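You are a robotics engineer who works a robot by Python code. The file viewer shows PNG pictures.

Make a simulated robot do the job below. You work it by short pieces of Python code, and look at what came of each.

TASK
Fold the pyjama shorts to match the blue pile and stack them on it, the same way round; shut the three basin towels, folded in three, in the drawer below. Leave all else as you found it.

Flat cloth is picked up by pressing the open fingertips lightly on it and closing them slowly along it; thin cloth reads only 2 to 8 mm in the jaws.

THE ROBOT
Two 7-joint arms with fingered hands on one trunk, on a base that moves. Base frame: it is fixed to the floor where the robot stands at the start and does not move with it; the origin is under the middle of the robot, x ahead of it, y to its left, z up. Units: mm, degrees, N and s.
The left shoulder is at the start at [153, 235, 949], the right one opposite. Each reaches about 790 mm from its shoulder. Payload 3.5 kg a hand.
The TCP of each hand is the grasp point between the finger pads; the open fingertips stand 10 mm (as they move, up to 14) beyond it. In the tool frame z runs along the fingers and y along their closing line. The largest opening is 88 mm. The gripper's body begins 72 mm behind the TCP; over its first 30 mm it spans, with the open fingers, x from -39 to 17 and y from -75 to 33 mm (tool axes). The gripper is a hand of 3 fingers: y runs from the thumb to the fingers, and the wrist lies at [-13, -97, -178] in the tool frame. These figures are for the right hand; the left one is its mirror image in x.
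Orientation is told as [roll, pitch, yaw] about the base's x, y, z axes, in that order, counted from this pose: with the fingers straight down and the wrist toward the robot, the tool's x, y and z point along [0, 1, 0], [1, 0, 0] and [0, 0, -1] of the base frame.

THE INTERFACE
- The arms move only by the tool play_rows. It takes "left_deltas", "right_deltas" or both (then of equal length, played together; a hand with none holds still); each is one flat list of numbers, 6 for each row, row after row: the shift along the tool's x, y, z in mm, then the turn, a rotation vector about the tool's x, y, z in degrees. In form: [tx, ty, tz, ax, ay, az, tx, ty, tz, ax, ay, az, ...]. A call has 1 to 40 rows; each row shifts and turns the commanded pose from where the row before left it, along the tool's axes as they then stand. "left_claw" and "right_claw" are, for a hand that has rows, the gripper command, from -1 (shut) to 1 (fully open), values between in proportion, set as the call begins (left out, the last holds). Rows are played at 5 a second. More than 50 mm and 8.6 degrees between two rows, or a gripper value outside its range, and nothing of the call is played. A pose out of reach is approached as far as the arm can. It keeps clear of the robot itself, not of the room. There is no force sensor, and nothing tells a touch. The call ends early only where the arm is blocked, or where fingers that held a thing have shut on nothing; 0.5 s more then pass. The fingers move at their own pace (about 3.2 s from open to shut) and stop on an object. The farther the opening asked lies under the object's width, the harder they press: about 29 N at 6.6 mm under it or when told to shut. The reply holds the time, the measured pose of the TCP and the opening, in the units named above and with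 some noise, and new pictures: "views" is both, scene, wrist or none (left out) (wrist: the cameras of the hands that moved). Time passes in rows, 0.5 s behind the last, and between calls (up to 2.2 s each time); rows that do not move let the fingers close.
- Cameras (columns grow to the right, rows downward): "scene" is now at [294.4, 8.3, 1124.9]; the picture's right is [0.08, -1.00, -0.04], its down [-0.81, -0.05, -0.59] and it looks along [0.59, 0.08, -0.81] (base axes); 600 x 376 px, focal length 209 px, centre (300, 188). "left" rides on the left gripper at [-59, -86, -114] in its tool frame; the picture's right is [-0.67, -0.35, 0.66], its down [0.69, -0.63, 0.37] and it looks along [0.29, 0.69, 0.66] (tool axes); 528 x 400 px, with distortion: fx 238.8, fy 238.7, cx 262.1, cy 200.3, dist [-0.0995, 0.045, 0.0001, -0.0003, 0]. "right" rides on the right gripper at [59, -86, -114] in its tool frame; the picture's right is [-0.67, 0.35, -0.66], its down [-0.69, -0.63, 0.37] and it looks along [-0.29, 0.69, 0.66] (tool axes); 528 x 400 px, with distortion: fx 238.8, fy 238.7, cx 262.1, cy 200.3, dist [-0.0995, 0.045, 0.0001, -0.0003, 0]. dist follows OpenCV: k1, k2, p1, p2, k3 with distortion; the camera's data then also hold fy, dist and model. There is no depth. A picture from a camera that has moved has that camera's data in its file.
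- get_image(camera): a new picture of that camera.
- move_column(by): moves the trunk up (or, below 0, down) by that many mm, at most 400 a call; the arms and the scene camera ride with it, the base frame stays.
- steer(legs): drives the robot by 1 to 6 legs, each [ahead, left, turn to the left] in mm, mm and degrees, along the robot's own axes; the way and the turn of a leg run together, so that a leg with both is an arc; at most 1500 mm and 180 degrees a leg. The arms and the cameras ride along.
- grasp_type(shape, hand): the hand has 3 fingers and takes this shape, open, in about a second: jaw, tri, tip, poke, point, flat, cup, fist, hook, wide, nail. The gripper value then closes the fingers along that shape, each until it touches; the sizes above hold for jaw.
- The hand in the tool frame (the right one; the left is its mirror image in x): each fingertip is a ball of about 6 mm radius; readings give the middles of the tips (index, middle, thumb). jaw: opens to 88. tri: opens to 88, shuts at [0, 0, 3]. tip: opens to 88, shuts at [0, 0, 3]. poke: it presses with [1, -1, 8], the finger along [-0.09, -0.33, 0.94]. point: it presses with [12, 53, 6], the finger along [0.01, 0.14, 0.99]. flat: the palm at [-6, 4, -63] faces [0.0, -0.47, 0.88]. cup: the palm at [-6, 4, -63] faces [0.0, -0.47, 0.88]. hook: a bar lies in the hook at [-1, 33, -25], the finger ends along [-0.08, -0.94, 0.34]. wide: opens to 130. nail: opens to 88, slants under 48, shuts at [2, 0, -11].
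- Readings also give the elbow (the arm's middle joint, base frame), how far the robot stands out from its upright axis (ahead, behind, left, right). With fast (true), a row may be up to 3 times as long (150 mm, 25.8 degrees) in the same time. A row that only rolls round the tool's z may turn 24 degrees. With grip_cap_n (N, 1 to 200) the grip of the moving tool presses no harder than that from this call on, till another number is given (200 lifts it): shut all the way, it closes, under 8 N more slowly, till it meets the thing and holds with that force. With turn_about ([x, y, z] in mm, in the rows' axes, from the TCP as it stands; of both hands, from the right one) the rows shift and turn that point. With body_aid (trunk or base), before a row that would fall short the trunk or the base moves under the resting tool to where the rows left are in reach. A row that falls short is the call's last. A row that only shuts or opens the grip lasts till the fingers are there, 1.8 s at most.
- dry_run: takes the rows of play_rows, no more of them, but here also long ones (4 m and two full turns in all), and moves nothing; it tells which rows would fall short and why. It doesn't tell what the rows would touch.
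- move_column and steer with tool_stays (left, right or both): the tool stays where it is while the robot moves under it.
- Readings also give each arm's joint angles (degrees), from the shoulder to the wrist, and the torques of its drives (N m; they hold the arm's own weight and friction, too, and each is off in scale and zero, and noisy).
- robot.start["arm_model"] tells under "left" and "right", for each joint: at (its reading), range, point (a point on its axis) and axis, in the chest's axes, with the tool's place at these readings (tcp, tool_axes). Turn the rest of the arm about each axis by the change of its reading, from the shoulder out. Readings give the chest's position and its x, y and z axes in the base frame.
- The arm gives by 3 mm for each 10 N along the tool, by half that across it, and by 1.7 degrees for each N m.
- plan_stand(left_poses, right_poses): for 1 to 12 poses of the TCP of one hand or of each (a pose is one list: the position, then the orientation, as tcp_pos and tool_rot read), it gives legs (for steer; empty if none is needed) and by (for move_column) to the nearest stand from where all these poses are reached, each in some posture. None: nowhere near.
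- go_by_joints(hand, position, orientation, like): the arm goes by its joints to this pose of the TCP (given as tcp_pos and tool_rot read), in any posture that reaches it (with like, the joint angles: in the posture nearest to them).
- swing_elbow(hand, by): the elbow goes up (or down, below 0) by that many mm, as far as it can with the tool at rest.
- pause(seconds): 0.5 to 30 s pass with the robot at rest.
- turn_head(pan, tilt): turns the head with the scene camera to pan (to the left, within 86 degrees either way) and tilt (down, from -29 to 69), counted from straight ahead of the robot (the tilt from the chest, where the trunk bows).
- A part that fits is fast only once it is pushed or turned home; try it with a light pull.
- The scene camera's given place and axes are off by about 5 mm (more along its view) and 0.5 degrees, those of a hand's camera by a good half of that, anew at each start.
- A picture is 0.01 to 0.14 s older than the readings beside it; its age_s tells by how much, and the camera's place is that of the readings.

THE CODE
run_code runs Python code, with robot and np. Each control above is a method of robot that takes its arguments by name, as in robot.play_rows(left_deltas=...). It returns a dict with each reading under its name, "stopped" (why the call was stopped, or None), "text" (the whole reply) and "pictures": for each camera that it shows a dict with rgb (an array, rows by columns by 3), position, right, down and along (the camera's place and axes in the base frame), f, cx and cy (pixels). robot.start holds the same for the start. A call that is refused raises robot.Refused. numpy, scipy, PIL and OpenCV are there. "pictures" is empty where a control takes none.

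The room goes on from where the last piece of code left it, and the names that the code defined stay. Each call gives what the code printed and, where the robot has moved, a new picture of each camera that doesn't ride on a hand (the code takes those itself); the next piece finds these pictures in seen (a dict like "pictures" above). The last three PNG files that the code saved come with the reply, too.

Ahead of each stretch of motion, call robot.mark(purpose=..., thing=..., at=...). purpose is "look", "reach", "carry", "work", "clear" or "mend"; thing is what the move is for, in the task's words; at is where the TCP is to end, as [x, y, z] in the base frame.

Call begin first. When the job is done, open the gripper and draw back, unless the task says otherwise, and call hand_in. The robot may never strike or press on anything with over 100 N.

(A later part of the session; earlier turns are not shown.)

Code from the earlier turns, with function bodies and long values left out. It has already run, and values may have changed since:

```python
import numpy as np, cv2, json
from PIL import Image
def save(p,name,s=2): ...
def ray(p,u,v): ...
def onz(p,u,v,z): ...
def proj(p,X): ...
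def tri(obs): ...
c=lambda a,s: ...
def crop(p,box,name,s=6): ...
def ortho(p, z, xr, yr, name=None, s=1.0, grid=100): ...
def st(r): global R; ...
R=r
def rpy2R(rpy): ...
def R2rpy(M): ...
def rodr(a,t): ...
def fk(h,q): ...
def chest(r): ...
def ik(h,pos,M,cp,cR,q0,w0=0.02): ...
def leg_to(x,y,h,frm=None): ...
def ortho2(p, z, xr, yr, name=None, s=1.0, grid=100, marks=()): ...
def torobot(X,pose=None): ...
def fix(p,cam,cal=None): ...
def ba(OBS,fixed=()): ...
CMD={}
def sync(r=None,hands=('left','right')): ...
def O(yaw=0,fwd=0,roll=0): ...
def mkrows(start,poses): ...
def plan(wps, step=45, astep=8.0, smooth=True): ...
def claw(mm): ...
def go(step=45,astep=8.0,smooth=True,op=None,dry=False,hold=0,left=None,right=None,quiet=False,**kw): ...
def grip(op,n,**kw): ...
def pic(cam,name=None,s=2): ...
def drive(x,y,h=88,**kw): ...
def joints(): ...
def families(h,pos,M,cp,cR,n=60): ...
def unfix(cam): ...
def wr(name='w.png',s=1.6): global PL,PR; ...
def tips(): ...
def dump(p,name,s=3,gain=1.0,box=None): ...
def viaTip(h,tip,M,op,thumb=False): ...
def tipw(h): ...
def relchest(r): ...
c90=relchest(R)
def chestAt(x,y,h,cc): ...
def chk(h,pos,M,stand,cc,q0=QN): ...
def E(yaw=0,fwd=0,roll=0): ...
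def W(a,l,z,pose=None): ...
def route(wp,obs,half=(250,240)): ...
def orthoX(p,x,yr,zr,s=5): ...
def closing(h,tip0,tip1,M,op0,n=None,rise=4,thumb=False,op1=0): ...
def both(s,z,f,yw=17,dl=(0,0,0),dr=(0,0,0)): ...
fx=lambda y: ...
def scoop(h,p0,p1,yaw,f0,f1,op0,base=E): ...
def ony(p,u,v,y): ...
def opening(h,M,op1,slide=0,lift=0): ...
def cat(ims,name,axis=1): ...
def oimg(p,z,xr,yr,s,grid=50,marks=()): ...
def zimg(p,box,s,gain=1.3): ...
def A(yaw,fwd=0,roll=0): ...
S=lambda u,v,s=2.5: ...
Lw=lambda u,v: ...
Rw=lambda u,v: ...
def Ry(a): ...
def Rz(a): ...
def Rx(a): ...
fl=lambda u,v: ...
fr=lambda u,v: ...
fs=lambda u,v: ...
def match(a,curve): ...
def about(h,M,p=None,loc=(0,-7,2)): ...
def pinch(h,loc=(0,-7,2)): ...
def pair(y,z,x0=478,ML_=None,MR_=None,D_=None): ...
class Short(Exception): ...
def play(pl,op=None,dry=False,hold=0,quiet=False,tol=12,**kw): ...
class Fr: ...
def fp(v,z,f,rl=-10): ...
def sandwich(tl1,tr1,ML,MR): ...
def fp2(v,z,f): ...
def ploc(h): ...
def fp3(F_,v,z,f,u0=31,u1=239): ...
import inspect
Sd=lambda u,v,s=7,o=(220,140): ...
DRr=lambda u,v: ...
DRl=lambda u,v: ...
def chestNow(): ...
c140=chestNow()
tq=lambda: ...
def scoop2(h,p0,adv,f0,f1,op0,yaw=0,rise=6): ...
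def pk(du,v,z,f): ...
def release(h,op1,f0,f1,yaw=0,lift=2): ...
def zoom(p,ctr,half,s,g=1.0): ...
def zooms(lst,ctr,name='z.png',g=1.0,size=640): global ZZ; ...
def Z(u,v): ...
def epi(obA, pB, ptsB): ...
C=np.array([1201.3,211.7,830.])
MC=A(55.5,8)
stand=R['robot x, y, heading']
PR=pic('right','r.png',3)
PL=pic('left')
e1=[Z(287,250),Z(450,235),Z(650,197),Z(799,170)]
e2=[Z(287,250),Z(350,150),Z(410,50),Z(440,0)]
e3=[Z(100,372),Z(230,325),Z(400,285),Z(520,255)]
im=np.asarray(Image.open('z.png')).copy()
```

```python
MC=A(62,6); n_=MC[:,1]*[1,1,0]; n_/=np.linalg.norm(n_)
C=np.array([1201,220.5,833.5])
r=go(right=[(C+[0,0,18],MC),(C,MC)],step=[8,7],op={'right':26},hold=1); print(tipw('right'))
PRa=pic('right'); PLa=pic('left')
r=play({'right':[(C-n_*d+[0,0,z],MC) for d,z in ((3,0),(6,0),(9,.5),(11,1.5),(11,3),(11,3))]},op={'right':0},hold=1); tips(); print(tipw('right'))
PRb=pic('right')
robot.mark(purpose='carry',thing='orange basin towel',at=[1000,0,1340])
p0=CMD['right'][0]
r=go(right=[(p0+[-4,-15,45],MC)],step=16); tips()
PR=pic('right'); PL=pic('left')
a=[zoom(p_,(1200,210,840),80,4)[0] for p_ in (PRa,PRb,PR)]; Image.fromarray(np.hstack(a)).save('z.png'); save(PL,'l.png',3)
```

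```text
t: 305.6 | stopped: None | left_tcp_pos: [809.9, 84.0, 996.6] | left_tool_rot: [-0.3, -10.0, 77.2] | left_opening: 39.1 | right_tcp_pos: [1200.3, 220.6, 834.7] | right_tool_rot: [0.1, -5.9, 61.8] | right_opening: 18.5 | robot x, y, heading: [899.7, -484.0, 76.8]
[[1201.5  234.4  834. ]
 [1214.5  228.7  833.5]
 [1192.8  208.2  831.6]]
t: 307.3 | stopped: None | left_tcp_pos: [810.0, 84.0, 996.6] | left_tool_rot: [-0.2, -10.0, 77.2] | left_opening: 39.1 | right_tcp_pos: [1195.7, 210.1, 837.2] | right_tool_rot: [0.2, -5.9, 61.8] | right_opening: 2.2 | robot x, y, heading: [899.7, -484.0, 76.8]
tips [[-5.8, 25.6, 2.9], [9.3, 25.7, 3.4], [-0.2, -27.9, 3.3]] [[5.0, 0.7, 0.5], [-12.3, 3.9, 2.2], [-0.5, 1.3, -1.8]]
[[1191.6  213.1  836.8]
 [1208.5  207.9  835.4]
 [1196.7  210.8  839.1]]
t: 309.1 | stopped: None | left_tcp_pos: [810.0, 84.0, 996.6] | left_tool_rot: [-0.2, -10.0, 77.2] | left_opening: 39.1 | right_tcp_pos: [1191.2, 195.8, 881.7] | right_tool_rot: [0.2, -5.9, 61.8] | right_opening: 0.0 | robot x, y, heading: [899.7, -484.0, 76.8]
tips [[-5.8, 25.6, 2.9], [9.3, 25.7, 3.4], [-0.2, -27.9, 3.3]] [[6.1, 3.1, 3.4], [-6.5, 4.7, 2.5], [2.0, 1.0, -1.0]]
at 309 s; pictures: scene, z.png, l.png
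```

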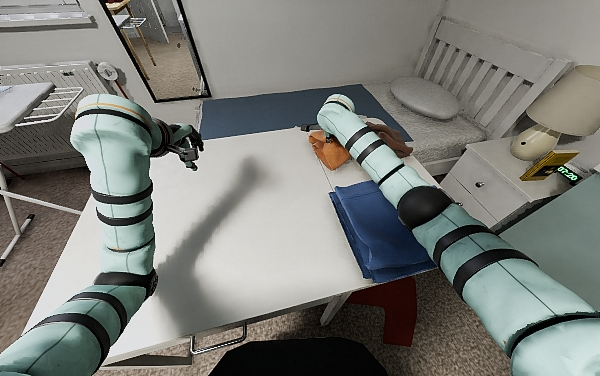

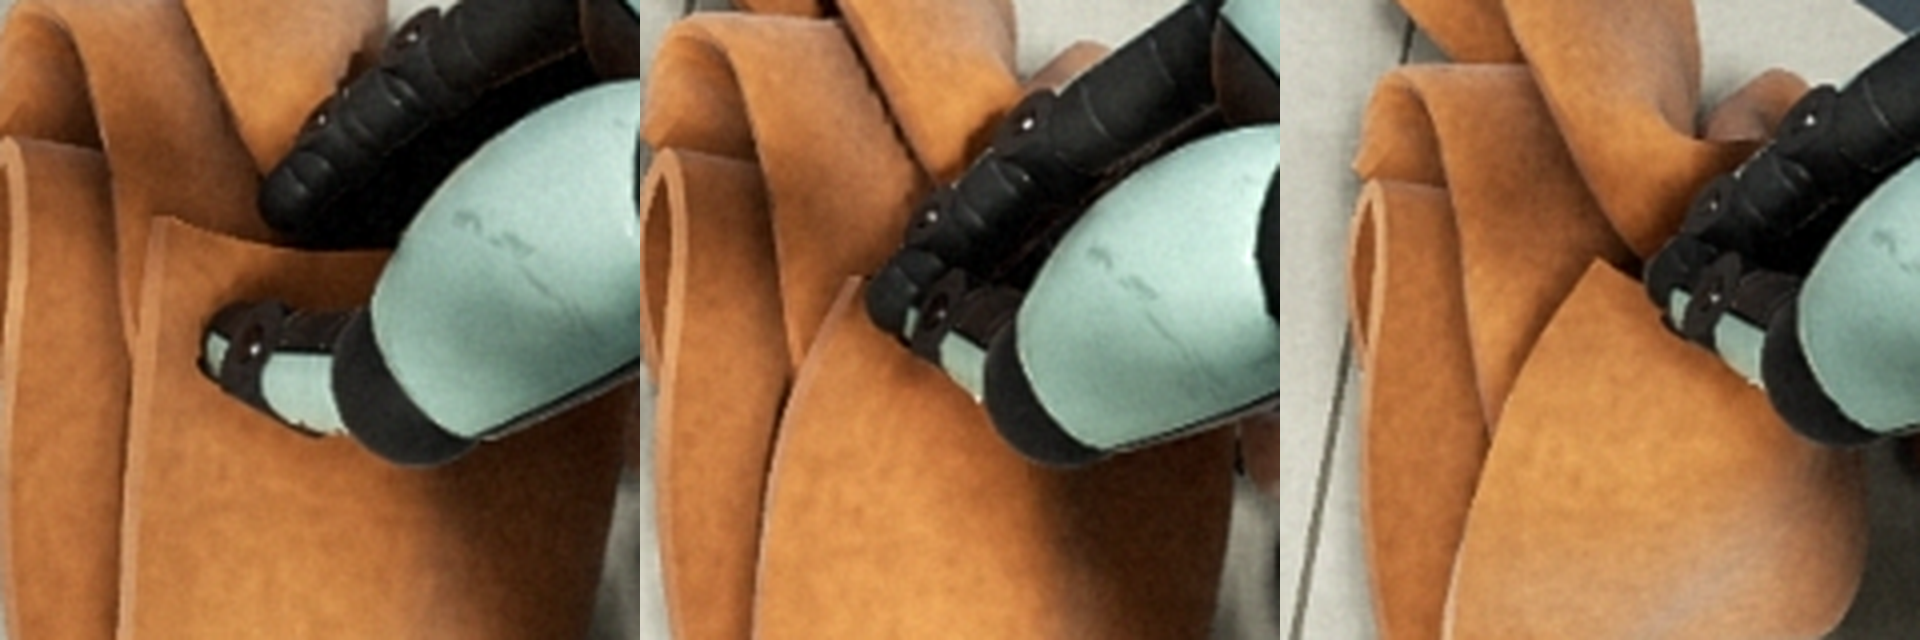

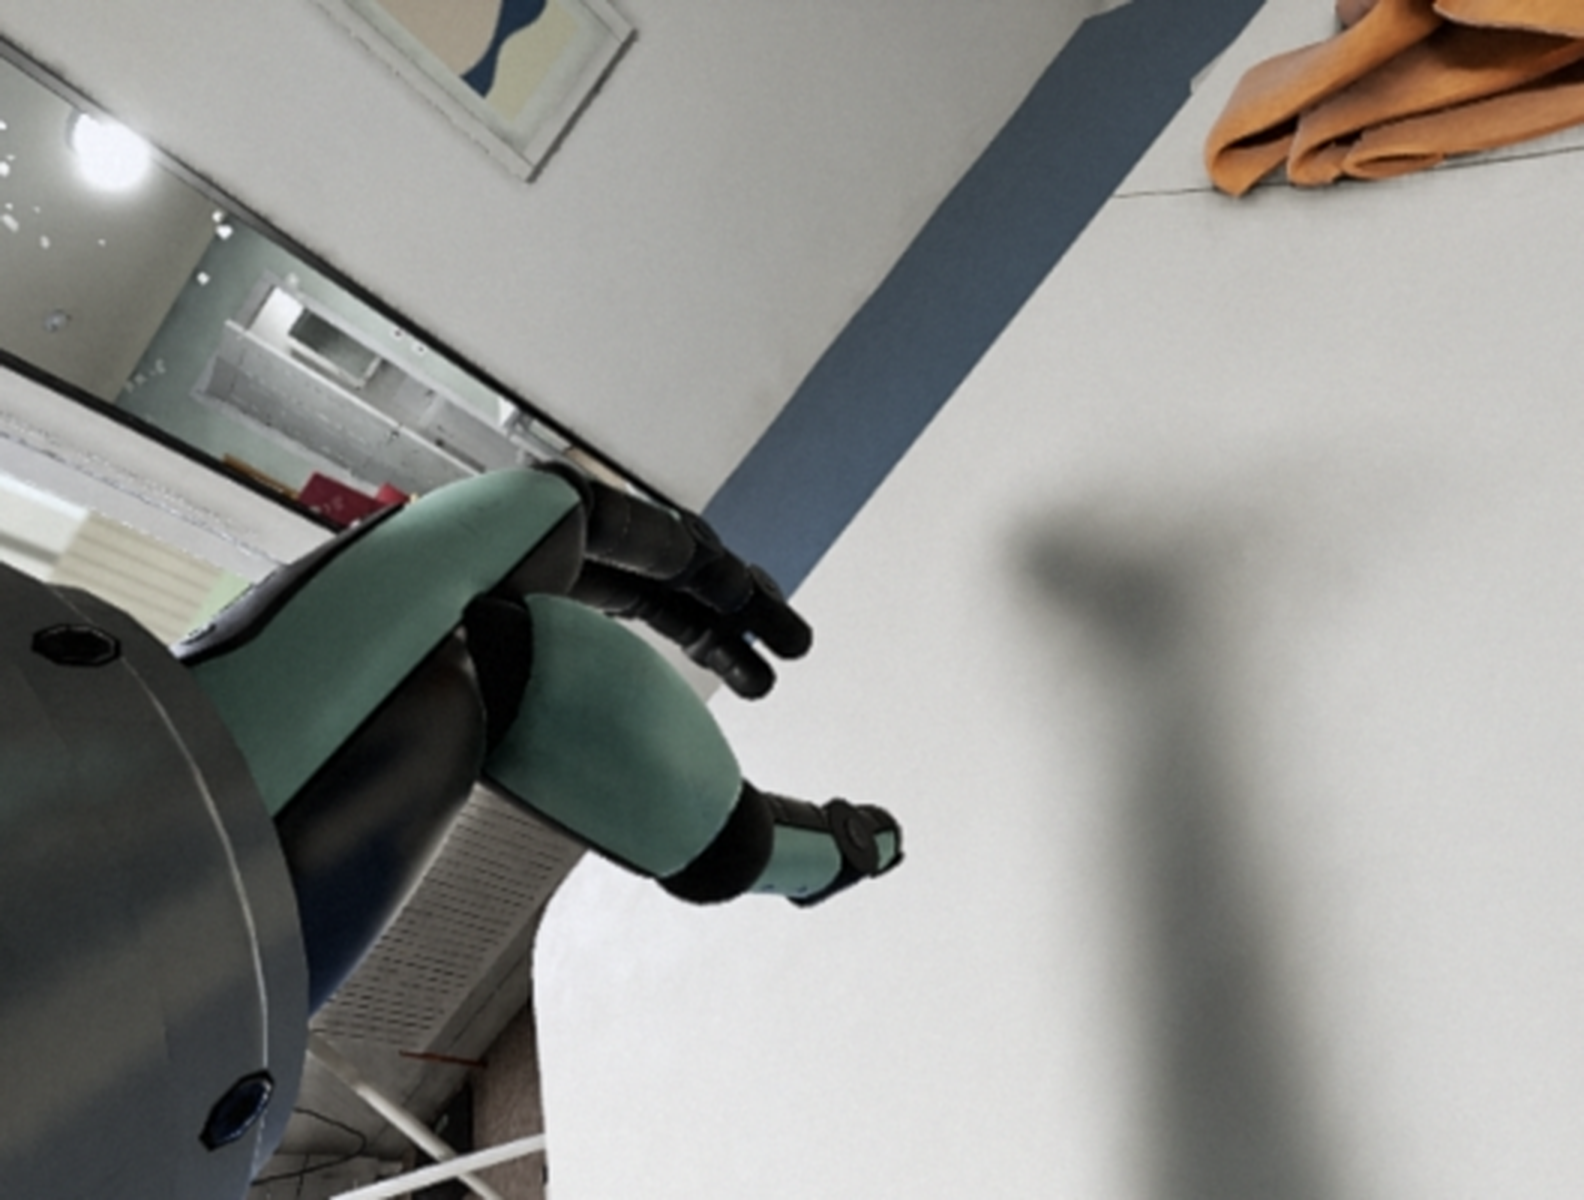

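```python
acc=np.mean([pic('right')['rgb'].astype(float) for _ in range(4)],0)
a=(255*(acc[195:295,205:325]/255.)**0.55).astype(np.uint8); Image.fromarray(a).resize((1440,1200),Image.LANCZOS).save('z.png')
print(tri([(PR,205+0,0)][:0]+[(PL,c(1433,3),c(12,3)),(PR,zoom(PR,(1200,210,840),80,4)[1][0]+c(1597-1280,4),zoom(PR,(1200,210,840),80,4)[1][1]+c(259,4))]))
print(tipw('right'))
for t in tipw('right'): print((proj(PR,t)-[205,195]+.5)*12)
```

```text
(array([1180.7,  208.4,  865. ]), [0.1, 0.1])
[[1187.4  201.7  878.7]
 [1199.3  197.1  879.7]
 [1189.9  197.5  882.8]]
[458.92 500.34]
[638.42 621.23]
[547.41 558.2 ]
at 309 s; pictures: z.png
```

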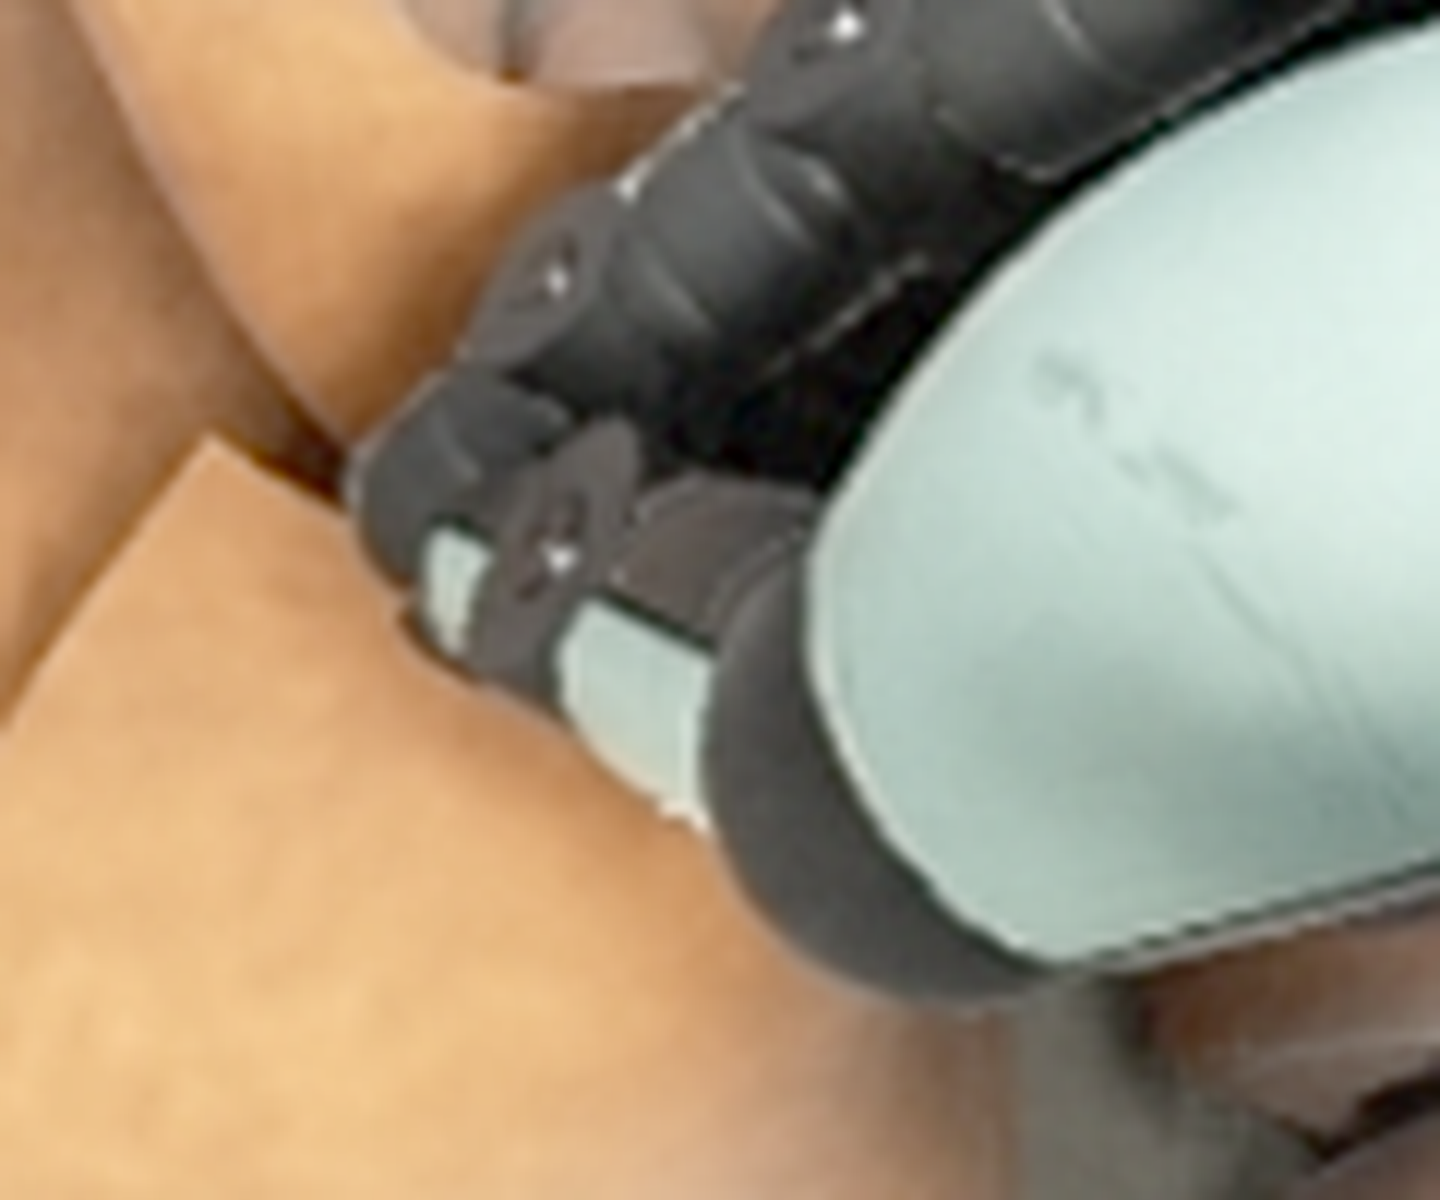

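```python
w=[(np.array([1170,185,980.]),A(64,10)),(np.array([1075,135,1110.]),A(72,20))]
go(right=w,dry=True)
r=go(right=w,step=[22,30]); tips(); joints()
PR=pic('right'); PL=pic('left'); PS=pic('scene','s.png',2.5); wr('w.png')
```

```text
DRY 7 every row is in reach
right fingertips at the last pose, as now bent (base frame): [[1070.0, 140.0, 1109.0], [1083.0, 138.0, 1109.0], [1073.0, 136.0, 1112.0]]
t: 311.9 | stopped: None | left_tcp_pos: [809.9, 84.3, 996.4] | left_tool_rot: [-0.2, -9.9, 77.2] | left_opening: 39.1 | right_tcp_pos: [1074.3, 134.9, 1110.3] | right_tool_rot: [0.0, -20.0, 71.7] | right_opening: 0.0 | robot x, y, heading: [899.7, -484.0, 76.8]
tips [[-5.8, 25.6, 2.9], [9.3, 25.7, 3.4], [-0.2, -27.9, 3.3]] [[6.1, 3.1, 3.4], [-6.5, 4.7, 2.5], [2.0, 1.0, -1.0]]
[[47.1, 20.3, 1.8, 123.5, 72.8, -146.7, 78.0], [81.5, 12.0, -20.5, 86.6, 47.4, -126.5, 85.1]] [[662.0, -138.0, 909.0], [1183.0, -166.0, 1048.0]] [-199.0, 256.0]
at 313 s; pictures: scene, s.png, w.png
```

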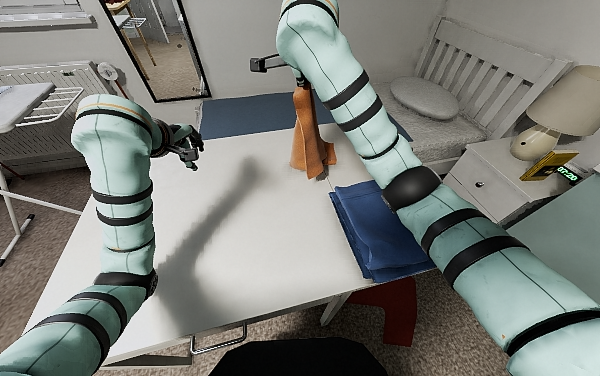

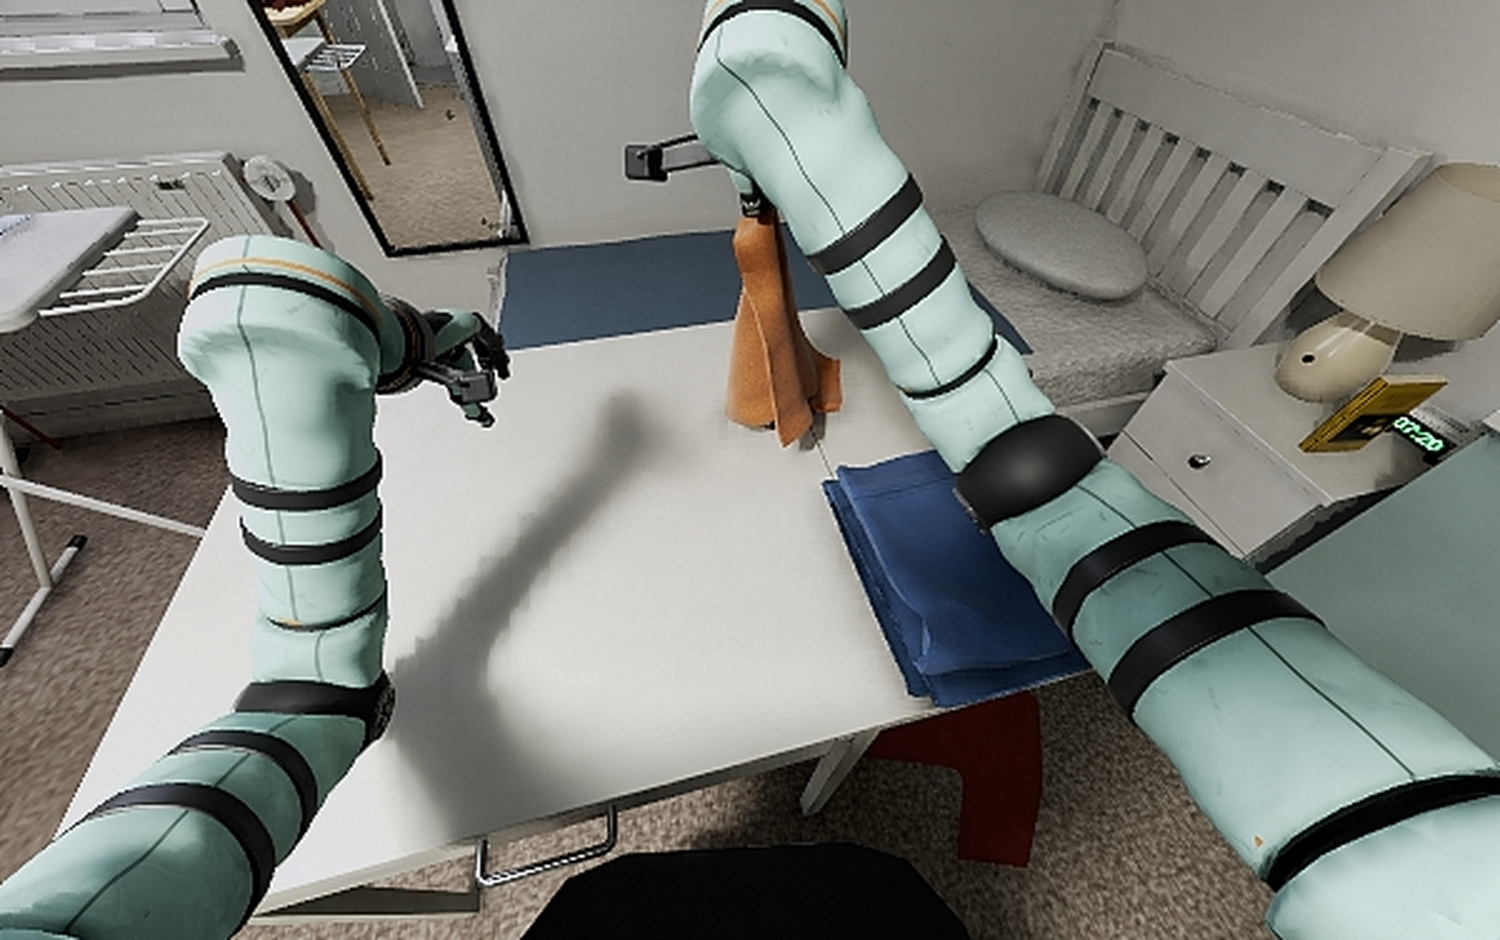

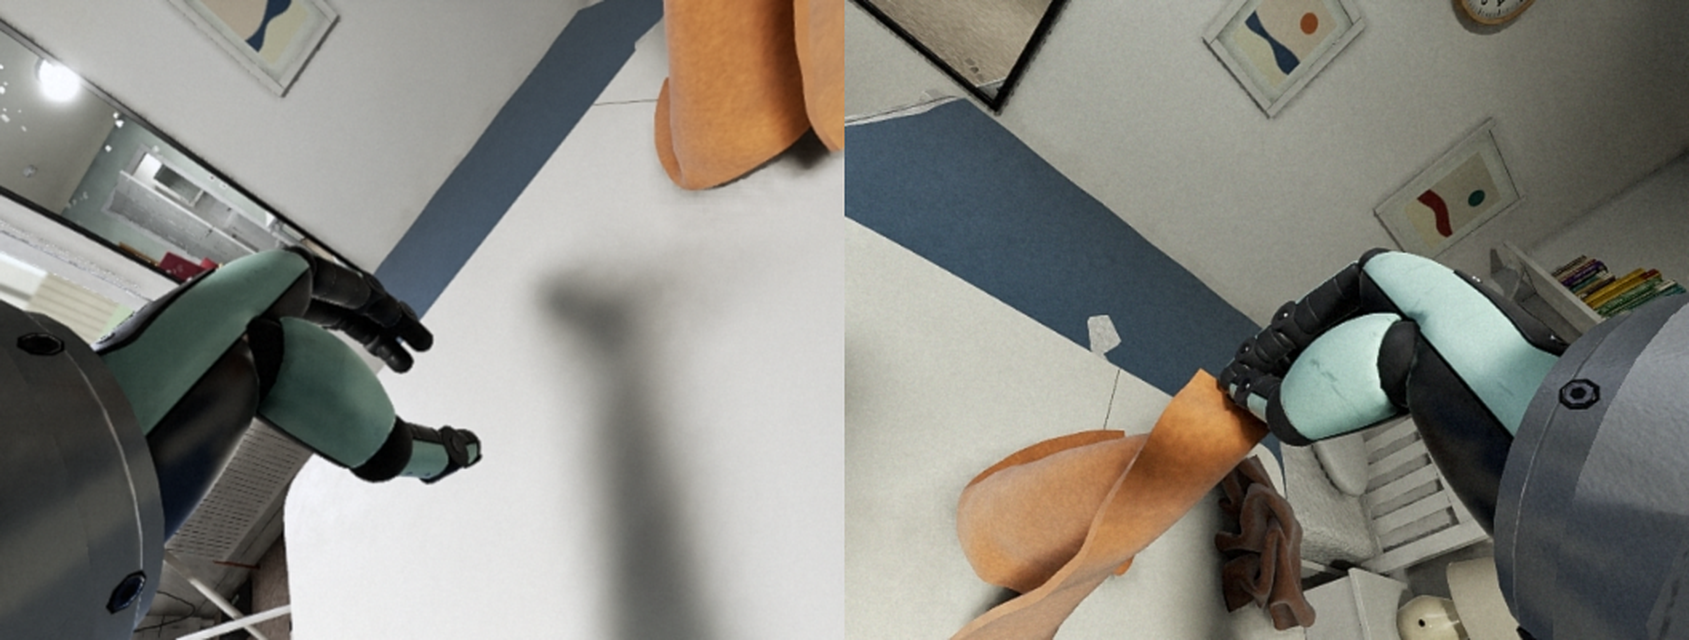

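```python
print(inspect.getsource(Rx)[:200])
def HS(tilt,yaw=24,head=88,roll=0):
    a=np.radians(yaw); M0=np.array([[0,np.cos(a),-np.sin(a)],[0,np.sin(a),np.cos(a)],[1,0,0]])
    return Rz(head-90)@Ry(-roll)@Rx(-tilt)@M0
print(np.linalg.det(HS(35)),HS(35).round(2))
q0=np.array(R['right_joint angles']); stand=R['robot x, y, heading']
for t in (20,35,50): chk('right',W(560,-70,1275),HS(t,24,77),stand,c140,q0)
S2=(905,-680,88)
for t,ro in ((20,0),(35,0),(35,25)):
    print(t,ro); q=q0
    for p_ in [(1012,-228,1195),(1020,90,908),(1015,-65,825)]: q=chk('right',p_,HS(t,24,88,ro),S2,c140,q)
zooms([(PS,50),(PR,100)],(1075,120,1060),size=800)
```

```text
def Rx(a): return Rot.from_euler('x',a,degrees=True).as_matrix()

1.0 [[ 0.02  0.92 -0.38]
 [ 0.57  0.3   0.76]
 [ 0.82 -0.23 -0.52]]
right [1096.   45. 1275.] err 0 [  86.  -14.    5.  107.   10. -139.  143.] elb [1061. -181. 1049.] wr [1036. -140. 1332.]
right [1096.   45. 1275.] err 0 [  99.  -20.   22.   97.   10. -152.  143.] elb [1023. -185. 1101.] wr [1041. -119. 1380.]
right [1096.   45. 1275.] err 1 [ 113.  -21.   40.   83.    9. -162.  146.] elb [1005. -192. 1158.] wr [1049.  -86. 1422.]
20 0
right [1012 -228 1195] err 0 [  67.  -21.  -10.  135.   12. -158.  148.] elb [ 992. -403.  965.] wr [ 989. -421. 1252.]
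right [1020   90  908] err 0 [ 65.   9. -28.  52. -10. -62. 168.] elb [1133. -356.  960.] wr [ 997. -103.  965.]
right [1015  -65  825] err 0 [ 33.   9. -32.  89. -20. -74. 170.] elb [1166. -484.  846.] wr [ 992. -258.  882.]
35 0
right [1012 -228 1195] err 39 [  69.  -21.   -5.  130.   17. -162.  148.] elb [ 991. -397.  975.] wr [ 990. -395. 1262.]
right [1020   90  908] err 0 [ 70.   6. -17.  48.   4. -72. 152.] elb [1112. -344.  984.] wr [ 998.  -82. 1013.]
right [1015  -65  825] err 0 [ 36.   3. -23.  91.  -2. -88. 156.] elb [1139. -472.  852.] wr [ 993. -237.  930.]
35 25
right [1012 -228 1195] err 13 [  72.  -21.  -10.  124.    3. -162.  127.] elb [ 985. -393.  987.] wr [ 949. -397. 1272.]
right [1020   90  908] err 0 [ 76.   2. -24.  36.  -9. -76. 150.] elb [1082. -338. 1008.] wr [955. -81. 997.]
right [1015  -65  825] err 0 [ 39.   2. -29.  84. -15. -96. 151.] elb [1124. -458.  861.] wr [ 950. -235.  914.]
at 313 s; pictures: z.png
```

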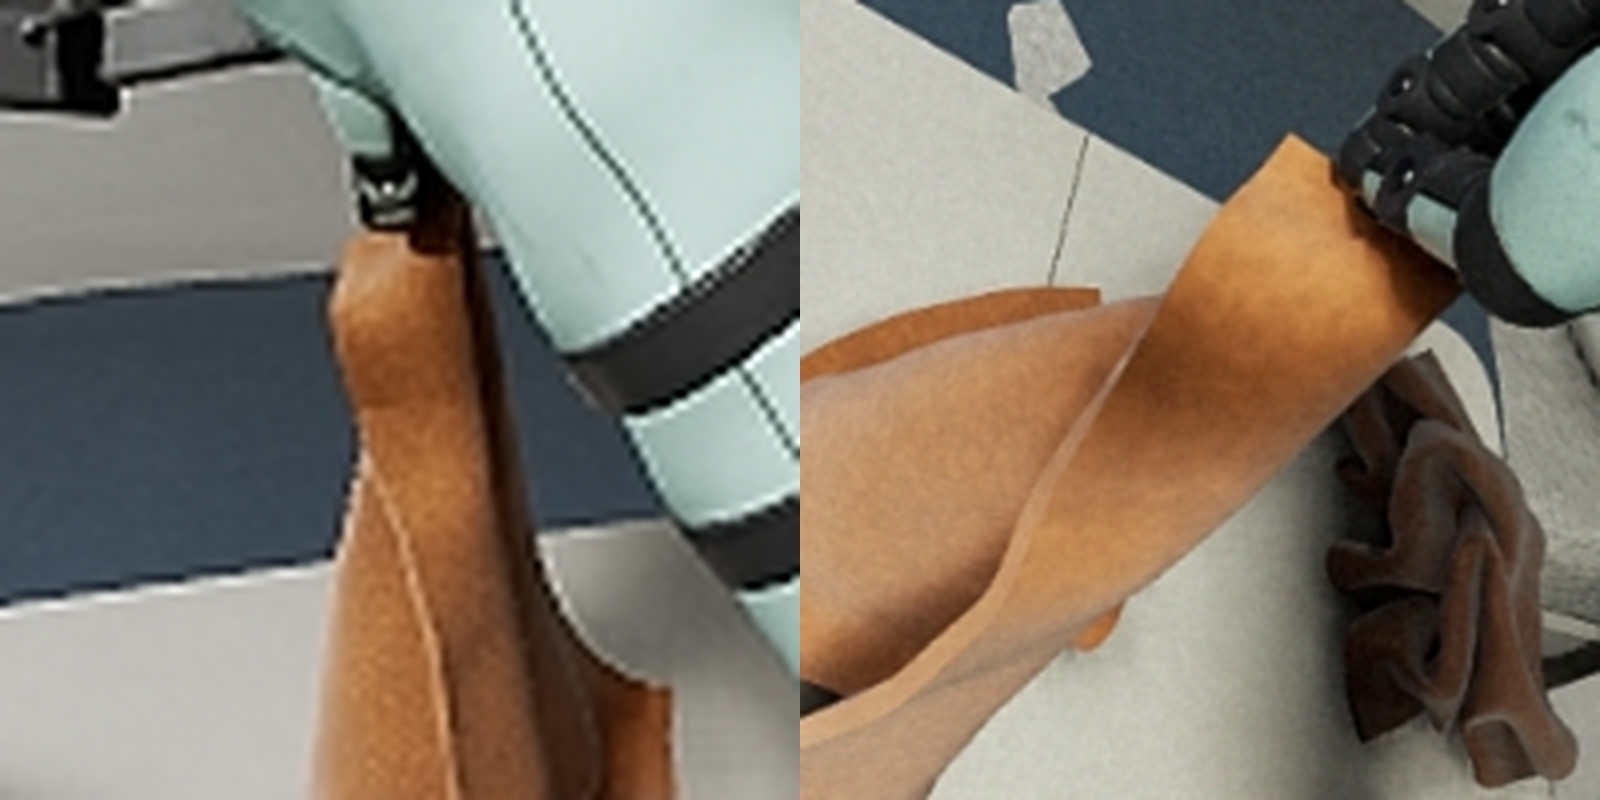

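```python
def SL(head,roll=70,fwd=0,yaw=0): return Rz(head-90+yaw)@Ry(-roll)@A(90,fwd)
wR=[(W(570,-70,1262),HS(20,24,77))]
wL=[(W(490,130,1010),SL(77,62))]
print(wR[0][0],wL[0][0])
go(left=wL,right=wR,dry=True,astep=7)
chk('left',*wL[0],stand,c140,np.array(R['left_joint angles']));chk('left',*wL[0],stand,c140);
```

```text
[1098.01   54.96 1262.  ] [ 885.03   22.74 1010.  ]
DRY 13 every row is in reach
left fingertips at the last pose, as now bent (base frame): [[895.0, 46.0, 1014.0], [889.0, 48.0, 1002.0], [881.0, -5.0, 1009.0]]
right fingertips at the last pose, as now bent (base frame): [[1101.0, 60.0, 1267.0], [1102.0, 56.0, 1254.0], [1099.0, 54.0, 1264.0]]
left [ 885.   23. 1010.] err 0 [  37.    2.   22.  124.   92. -122.   84.] elb [ 722. -210.  855.] wr [ 704.  -35. 1082.]
left [ 885.   23. 1010.] err 0 [ 33.  59. -14. 124.  85. -53.  86.] elb [ 481. -182.  979.] wr [ 704.  -35. 1082.]
at 315 s; pictures: scene
```

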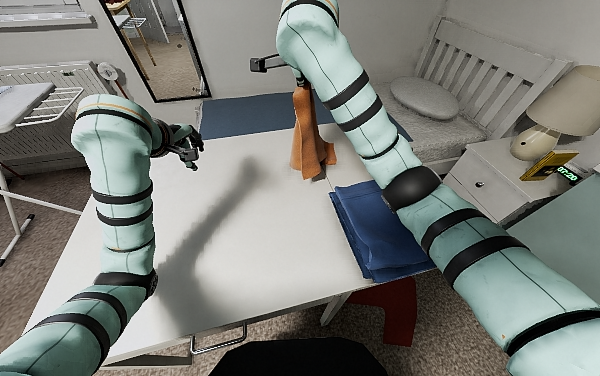

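```python
robot.mark(purpose='reach',thing='orange basin towel, second corner',at=[1000,40,1000])
r=robot.swing_elbow(hand='left',by=120); st(r); joints()
wR=[(W(575,-15,1262),HS(20,24,77))]
wL=[(W(500,185,1015),SL(77,62))]
go(left=wL,right=wR,dry=True,astep=7)
r=go(left=wL,right=wR,astep=7,op={'left':44}); joints(); tips()
PS=pic('scene','s.png',2.5); wr('w.png')
```

```text
t: 316.9 | stopped: None | left_tcp_pos: [809.3, 83.6, 996.7] | left_tool_rot: [-0.2, -10.0, 77.2] | left_opening: 39.1 | right_tcp_pos: [1073.8, 134.7, 1110.3] | right_tool_rot: [0.0, -20.0, 71.8] | right_opening: 0.0 | robot x, y, heading: [899.7, -484.0, 76.8]
[[55.3, 58.8, -25.8, 124.2, 79.3, -112.6, 92.8], [81.4, 12.0, -20.5, 86.6, 47.4, -126.4, 85.1]] [[520.0, -115.0, 1035.0], [1183.0, -167.0, 1048.0]] [-199.0, 256.0]
DRY 13 every row is in reach
left fingertips at the last pose, as now bent (base frame): [[844.0, 68.0, 1019.0], [838.0, 70.0, 1006.0], [830.0, 17.0, 1014.0]]
right fingertips at the last pose, as now bent (base frame): [[1048.0, 77.0, 1267.0], [1049.0, 73.0, 1254.0], [1047.0, 72.0, 1264.0]]
t: 320.8 | stopped: None | left_tcp_pos: [833.3, 44.1, 1015.4] | left_tool_rot: [-62.2, 0.1, 77.0] | left_opening: 43.4 | right_tcp_pos: [1045.0, 71.8, 1262.5] | right_tool_rot: [71.7, 7.9, 10.0] | right_opening: 0.0 | robot x, y, heading: [899.7, -484.0, 76.8]
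[[27.3, 46.3, 4.4, 119.4, 98.2, -73.0, 76.4], [87.0, -3.7, -10.2, 100.6, 32.9, -151.5, 172.1]] [[506.0, -203.0, 927.0], [1100.0, -165.0, 1062.0]] [-199.0, 256.0]
tips [[-4.7, 26.5, 2.6], [9.6, 27.2, 3.3], [0.4, -29.1, 2.2]] [[5.4, -2.1, 0.4], [-11.9, 4.7, 2.6], [-2.4, 2.5, -0.4]]
at 322 s; pictures: scene, s.png, w.png
```

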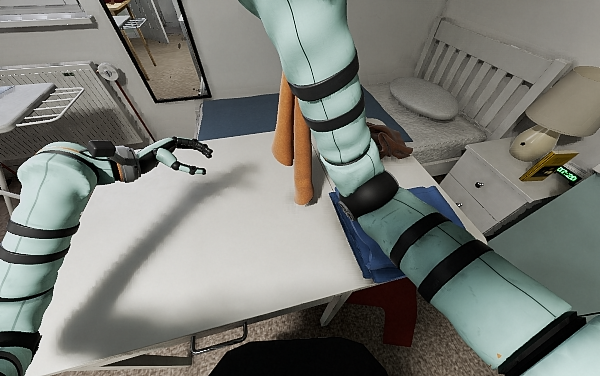

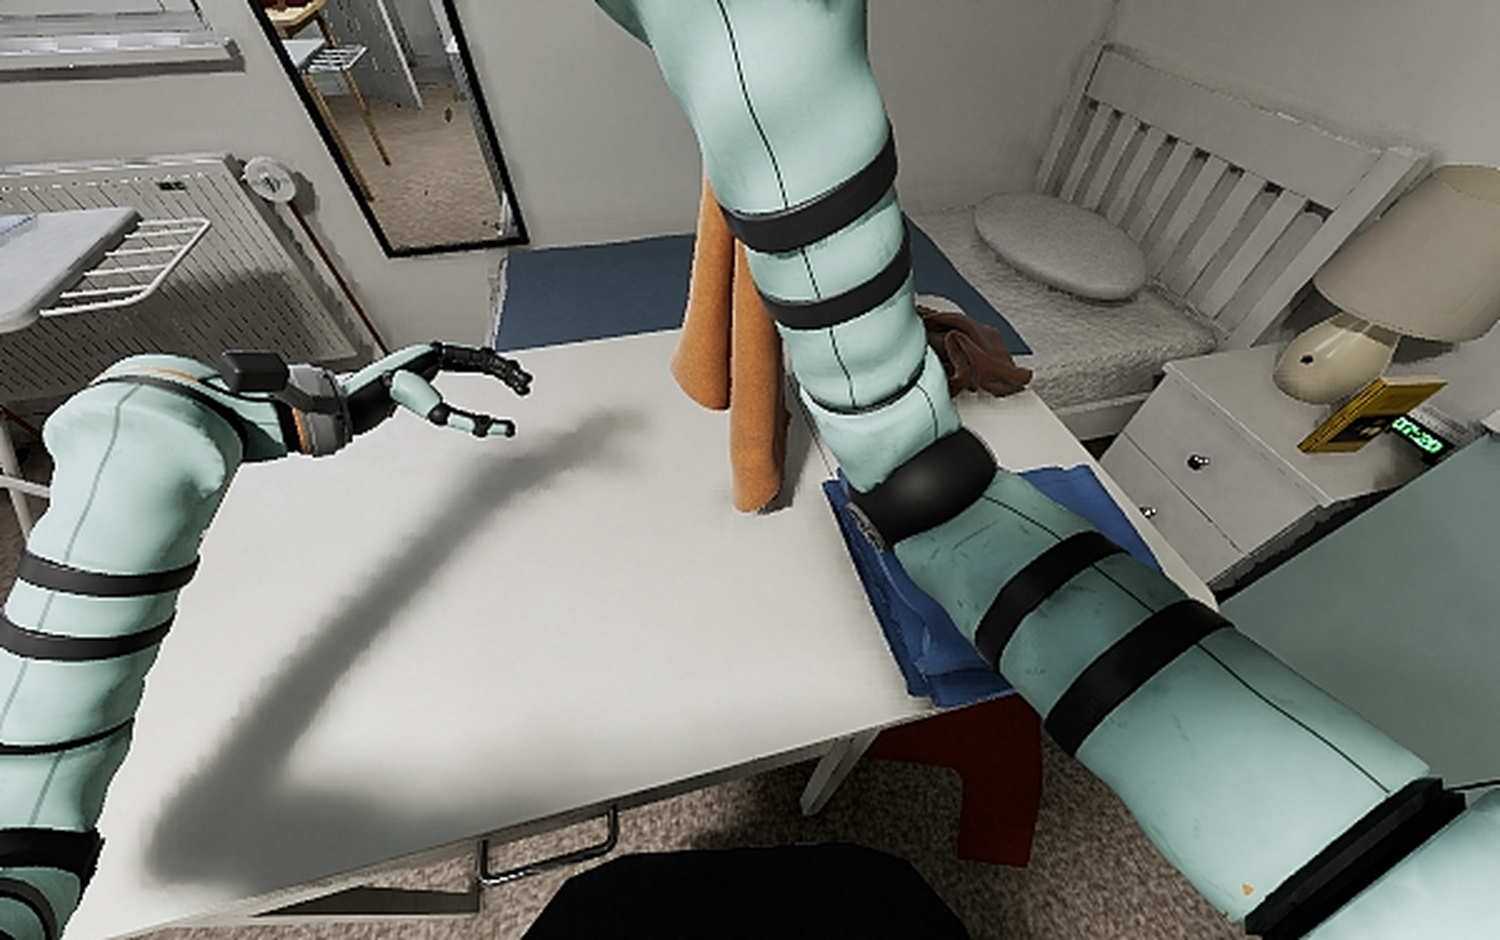

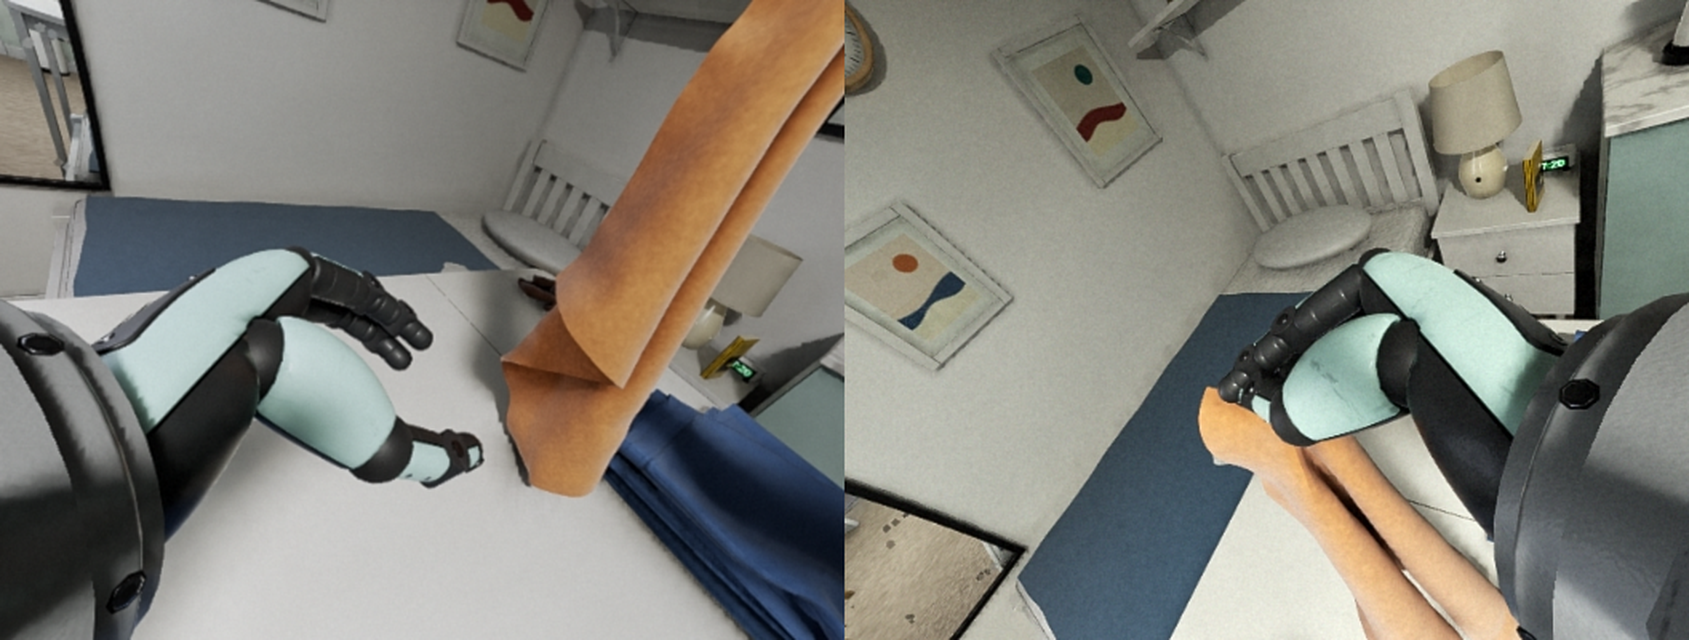

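```python
PL=pic('left'); PS=pic('scene'); PL2=pic('left')
zooms([(PL,75),(PS,42)],(1010,55,1010),size=900)
print(np.abs(PL['rgb'].astype(float)-PL2['rgb'])[100:300,320:450].mean())
```

```text
Traceback (most recent call last):
  File "code127", line 2, in <module>
    zooms([(PL,75),(PS,42)],(1010,55,1010),size=900)
    ~~~~~^^^^^^^^^^^^^^^^^^^^^^^^^^^^^^^^^^^^^^^^^^^
  File "code116", line 11, in zooms
    Image.fromarray(np.hstack(out)).save(name)
                    ~~~~~~~~~^^^^^
ValueError: all the input array dimensions except for the concatenation axis must match exactly, but along dimension 0, the array at index 0 has size 900 and the array at index 1 has size 899
at 324 s; pictures: none, as the robot has not moved
```

```python
def zoom(p,ctr,half,s,g=1.0):
    u,v=[int(round(x)) for x in proj(p,np.array(ctr,float))]; H,Wd=p['rgb'].shape[:2]
    u0=min(max(u-half,0),Wd-2*half); v0=min(max(v-half,0),H-2*half)
    a=(255*(p['rgb'][v0:v0+2*half,u0:u0+2*half]/255.)**g).astype(np.uint8)
    return np.asarray(Image.fromarray(a).resize((int(round(2*half*s)),)*2,Image.LANCZOS)),(u0,v0,s)
zooms([(PL,90),(PS,45)],(1010,55,1010),size=900)
print(np.abs(PL['rgb'].astype(float)-PL2['rgb'])[100:300,320:450].mean())
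```

```text
4.28848717948718
at 324 s; pictures: z.png
```

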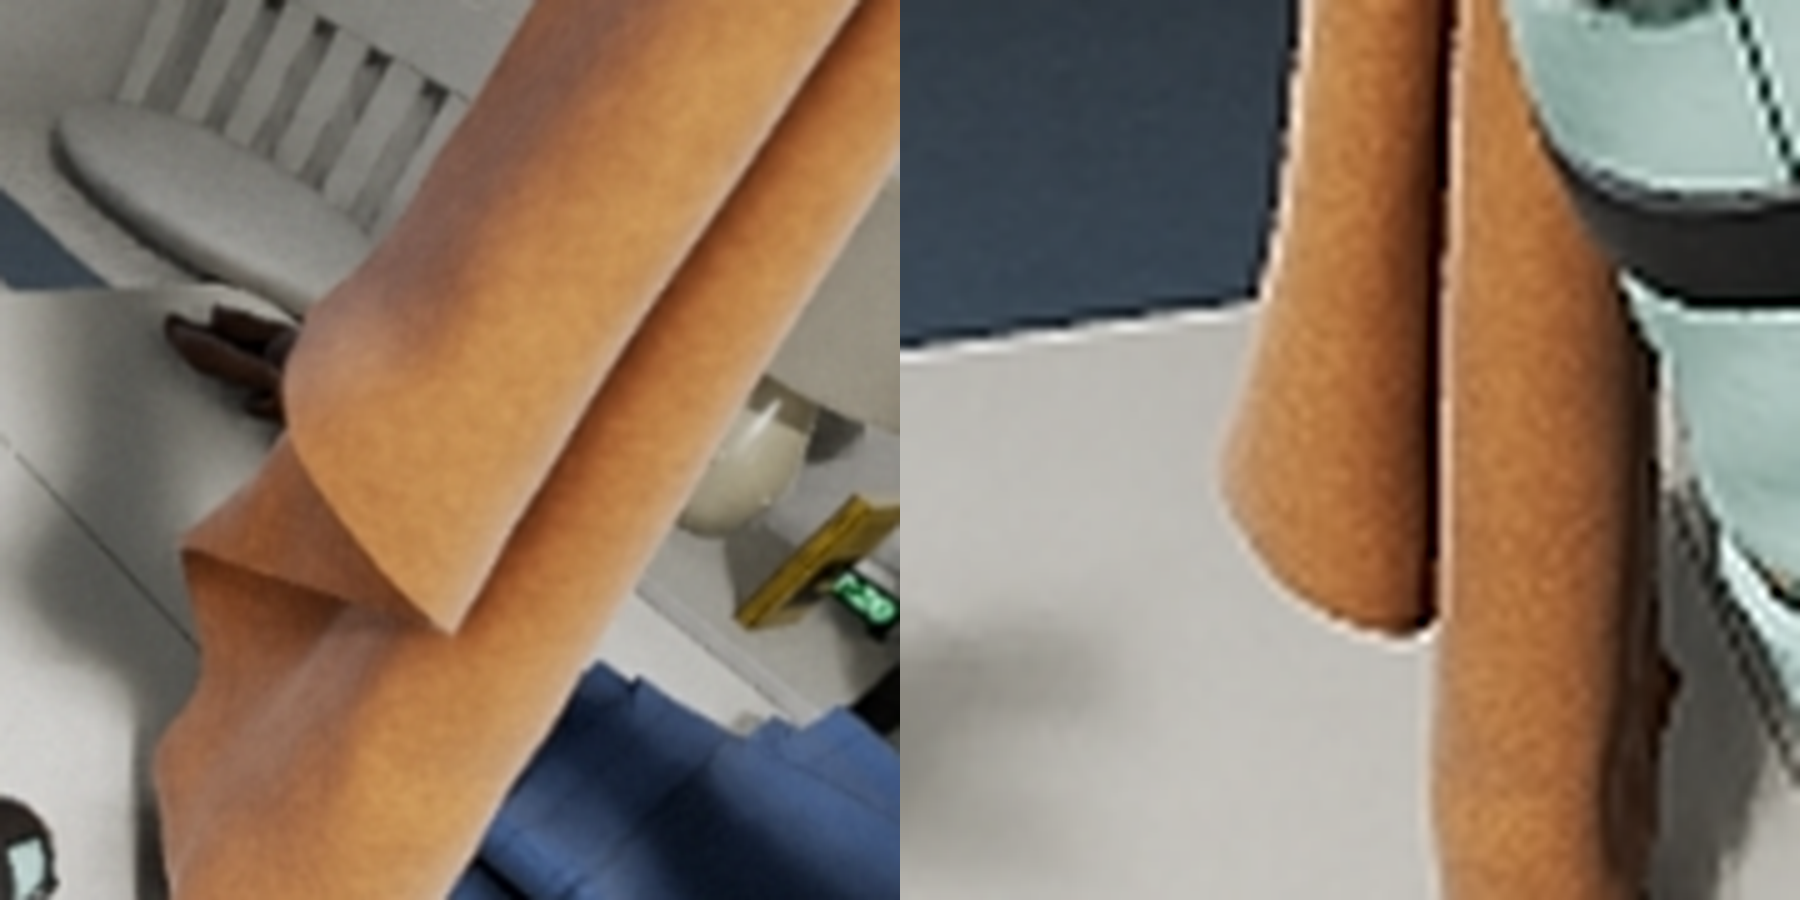

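```python
eL=[Z(300,322),Z(284,385),Z(292,440),Z(330,505),Z(390,575),Z(450,632)]
for u,v in [(1222,470),(1240,535),(1290,595),(1360,630),(1415,632),(1435,612)]: print(epi(Z(u,v),PL,eL))
eS=[Z(1303,0),Z(1285,200),Z(1255,350),Z(1222,460)]
for u,v in [(520,20),(460,120),(400,215),(350,280),(305,320)]: print('sil',epi(Z(u,v),PS,eS))
print(tipw('right'))
a=(255*(PR['rgb']/255.)**1.3).astype(np.uint8); Image.fromarray(a[220:400,190:420]).resize((1380,1080),Image.LANCZOS).save('z2.png')
```

```text
(array([979.6,  71.5, 998.9]), 0.0)
(array([980. ,  53.7, 993.3]), 0.1)
(array([988.1,  37.7, 986.6]), 0.1)
(array([1002.8,   30.6,  978.1]), 0.0)
(array([1016.9,   34.2,  970.4]), 0.1)
(array([1024.3,   43.9,  966.6]), 0.1)
sil (array([1011.5,   96.3, 1095.8]), 0.2)
sil (array([1007.4,   94.7, 1073.1]), 0.3)
sil (array([1002.4,   92.9, 1049.7]), 0.2)
sil (array([ 997.9,   93.2, 1032.4]), 0.2)
sil (array([ 995.8,   97.1, 1019.3]), 0.3)
[[1043.3   73.6 1267.7]
 [1048.2   71.1 1249.9]
 [1047.3   71.1 1260. ]]
at 324 s; pictures: z2.png
```

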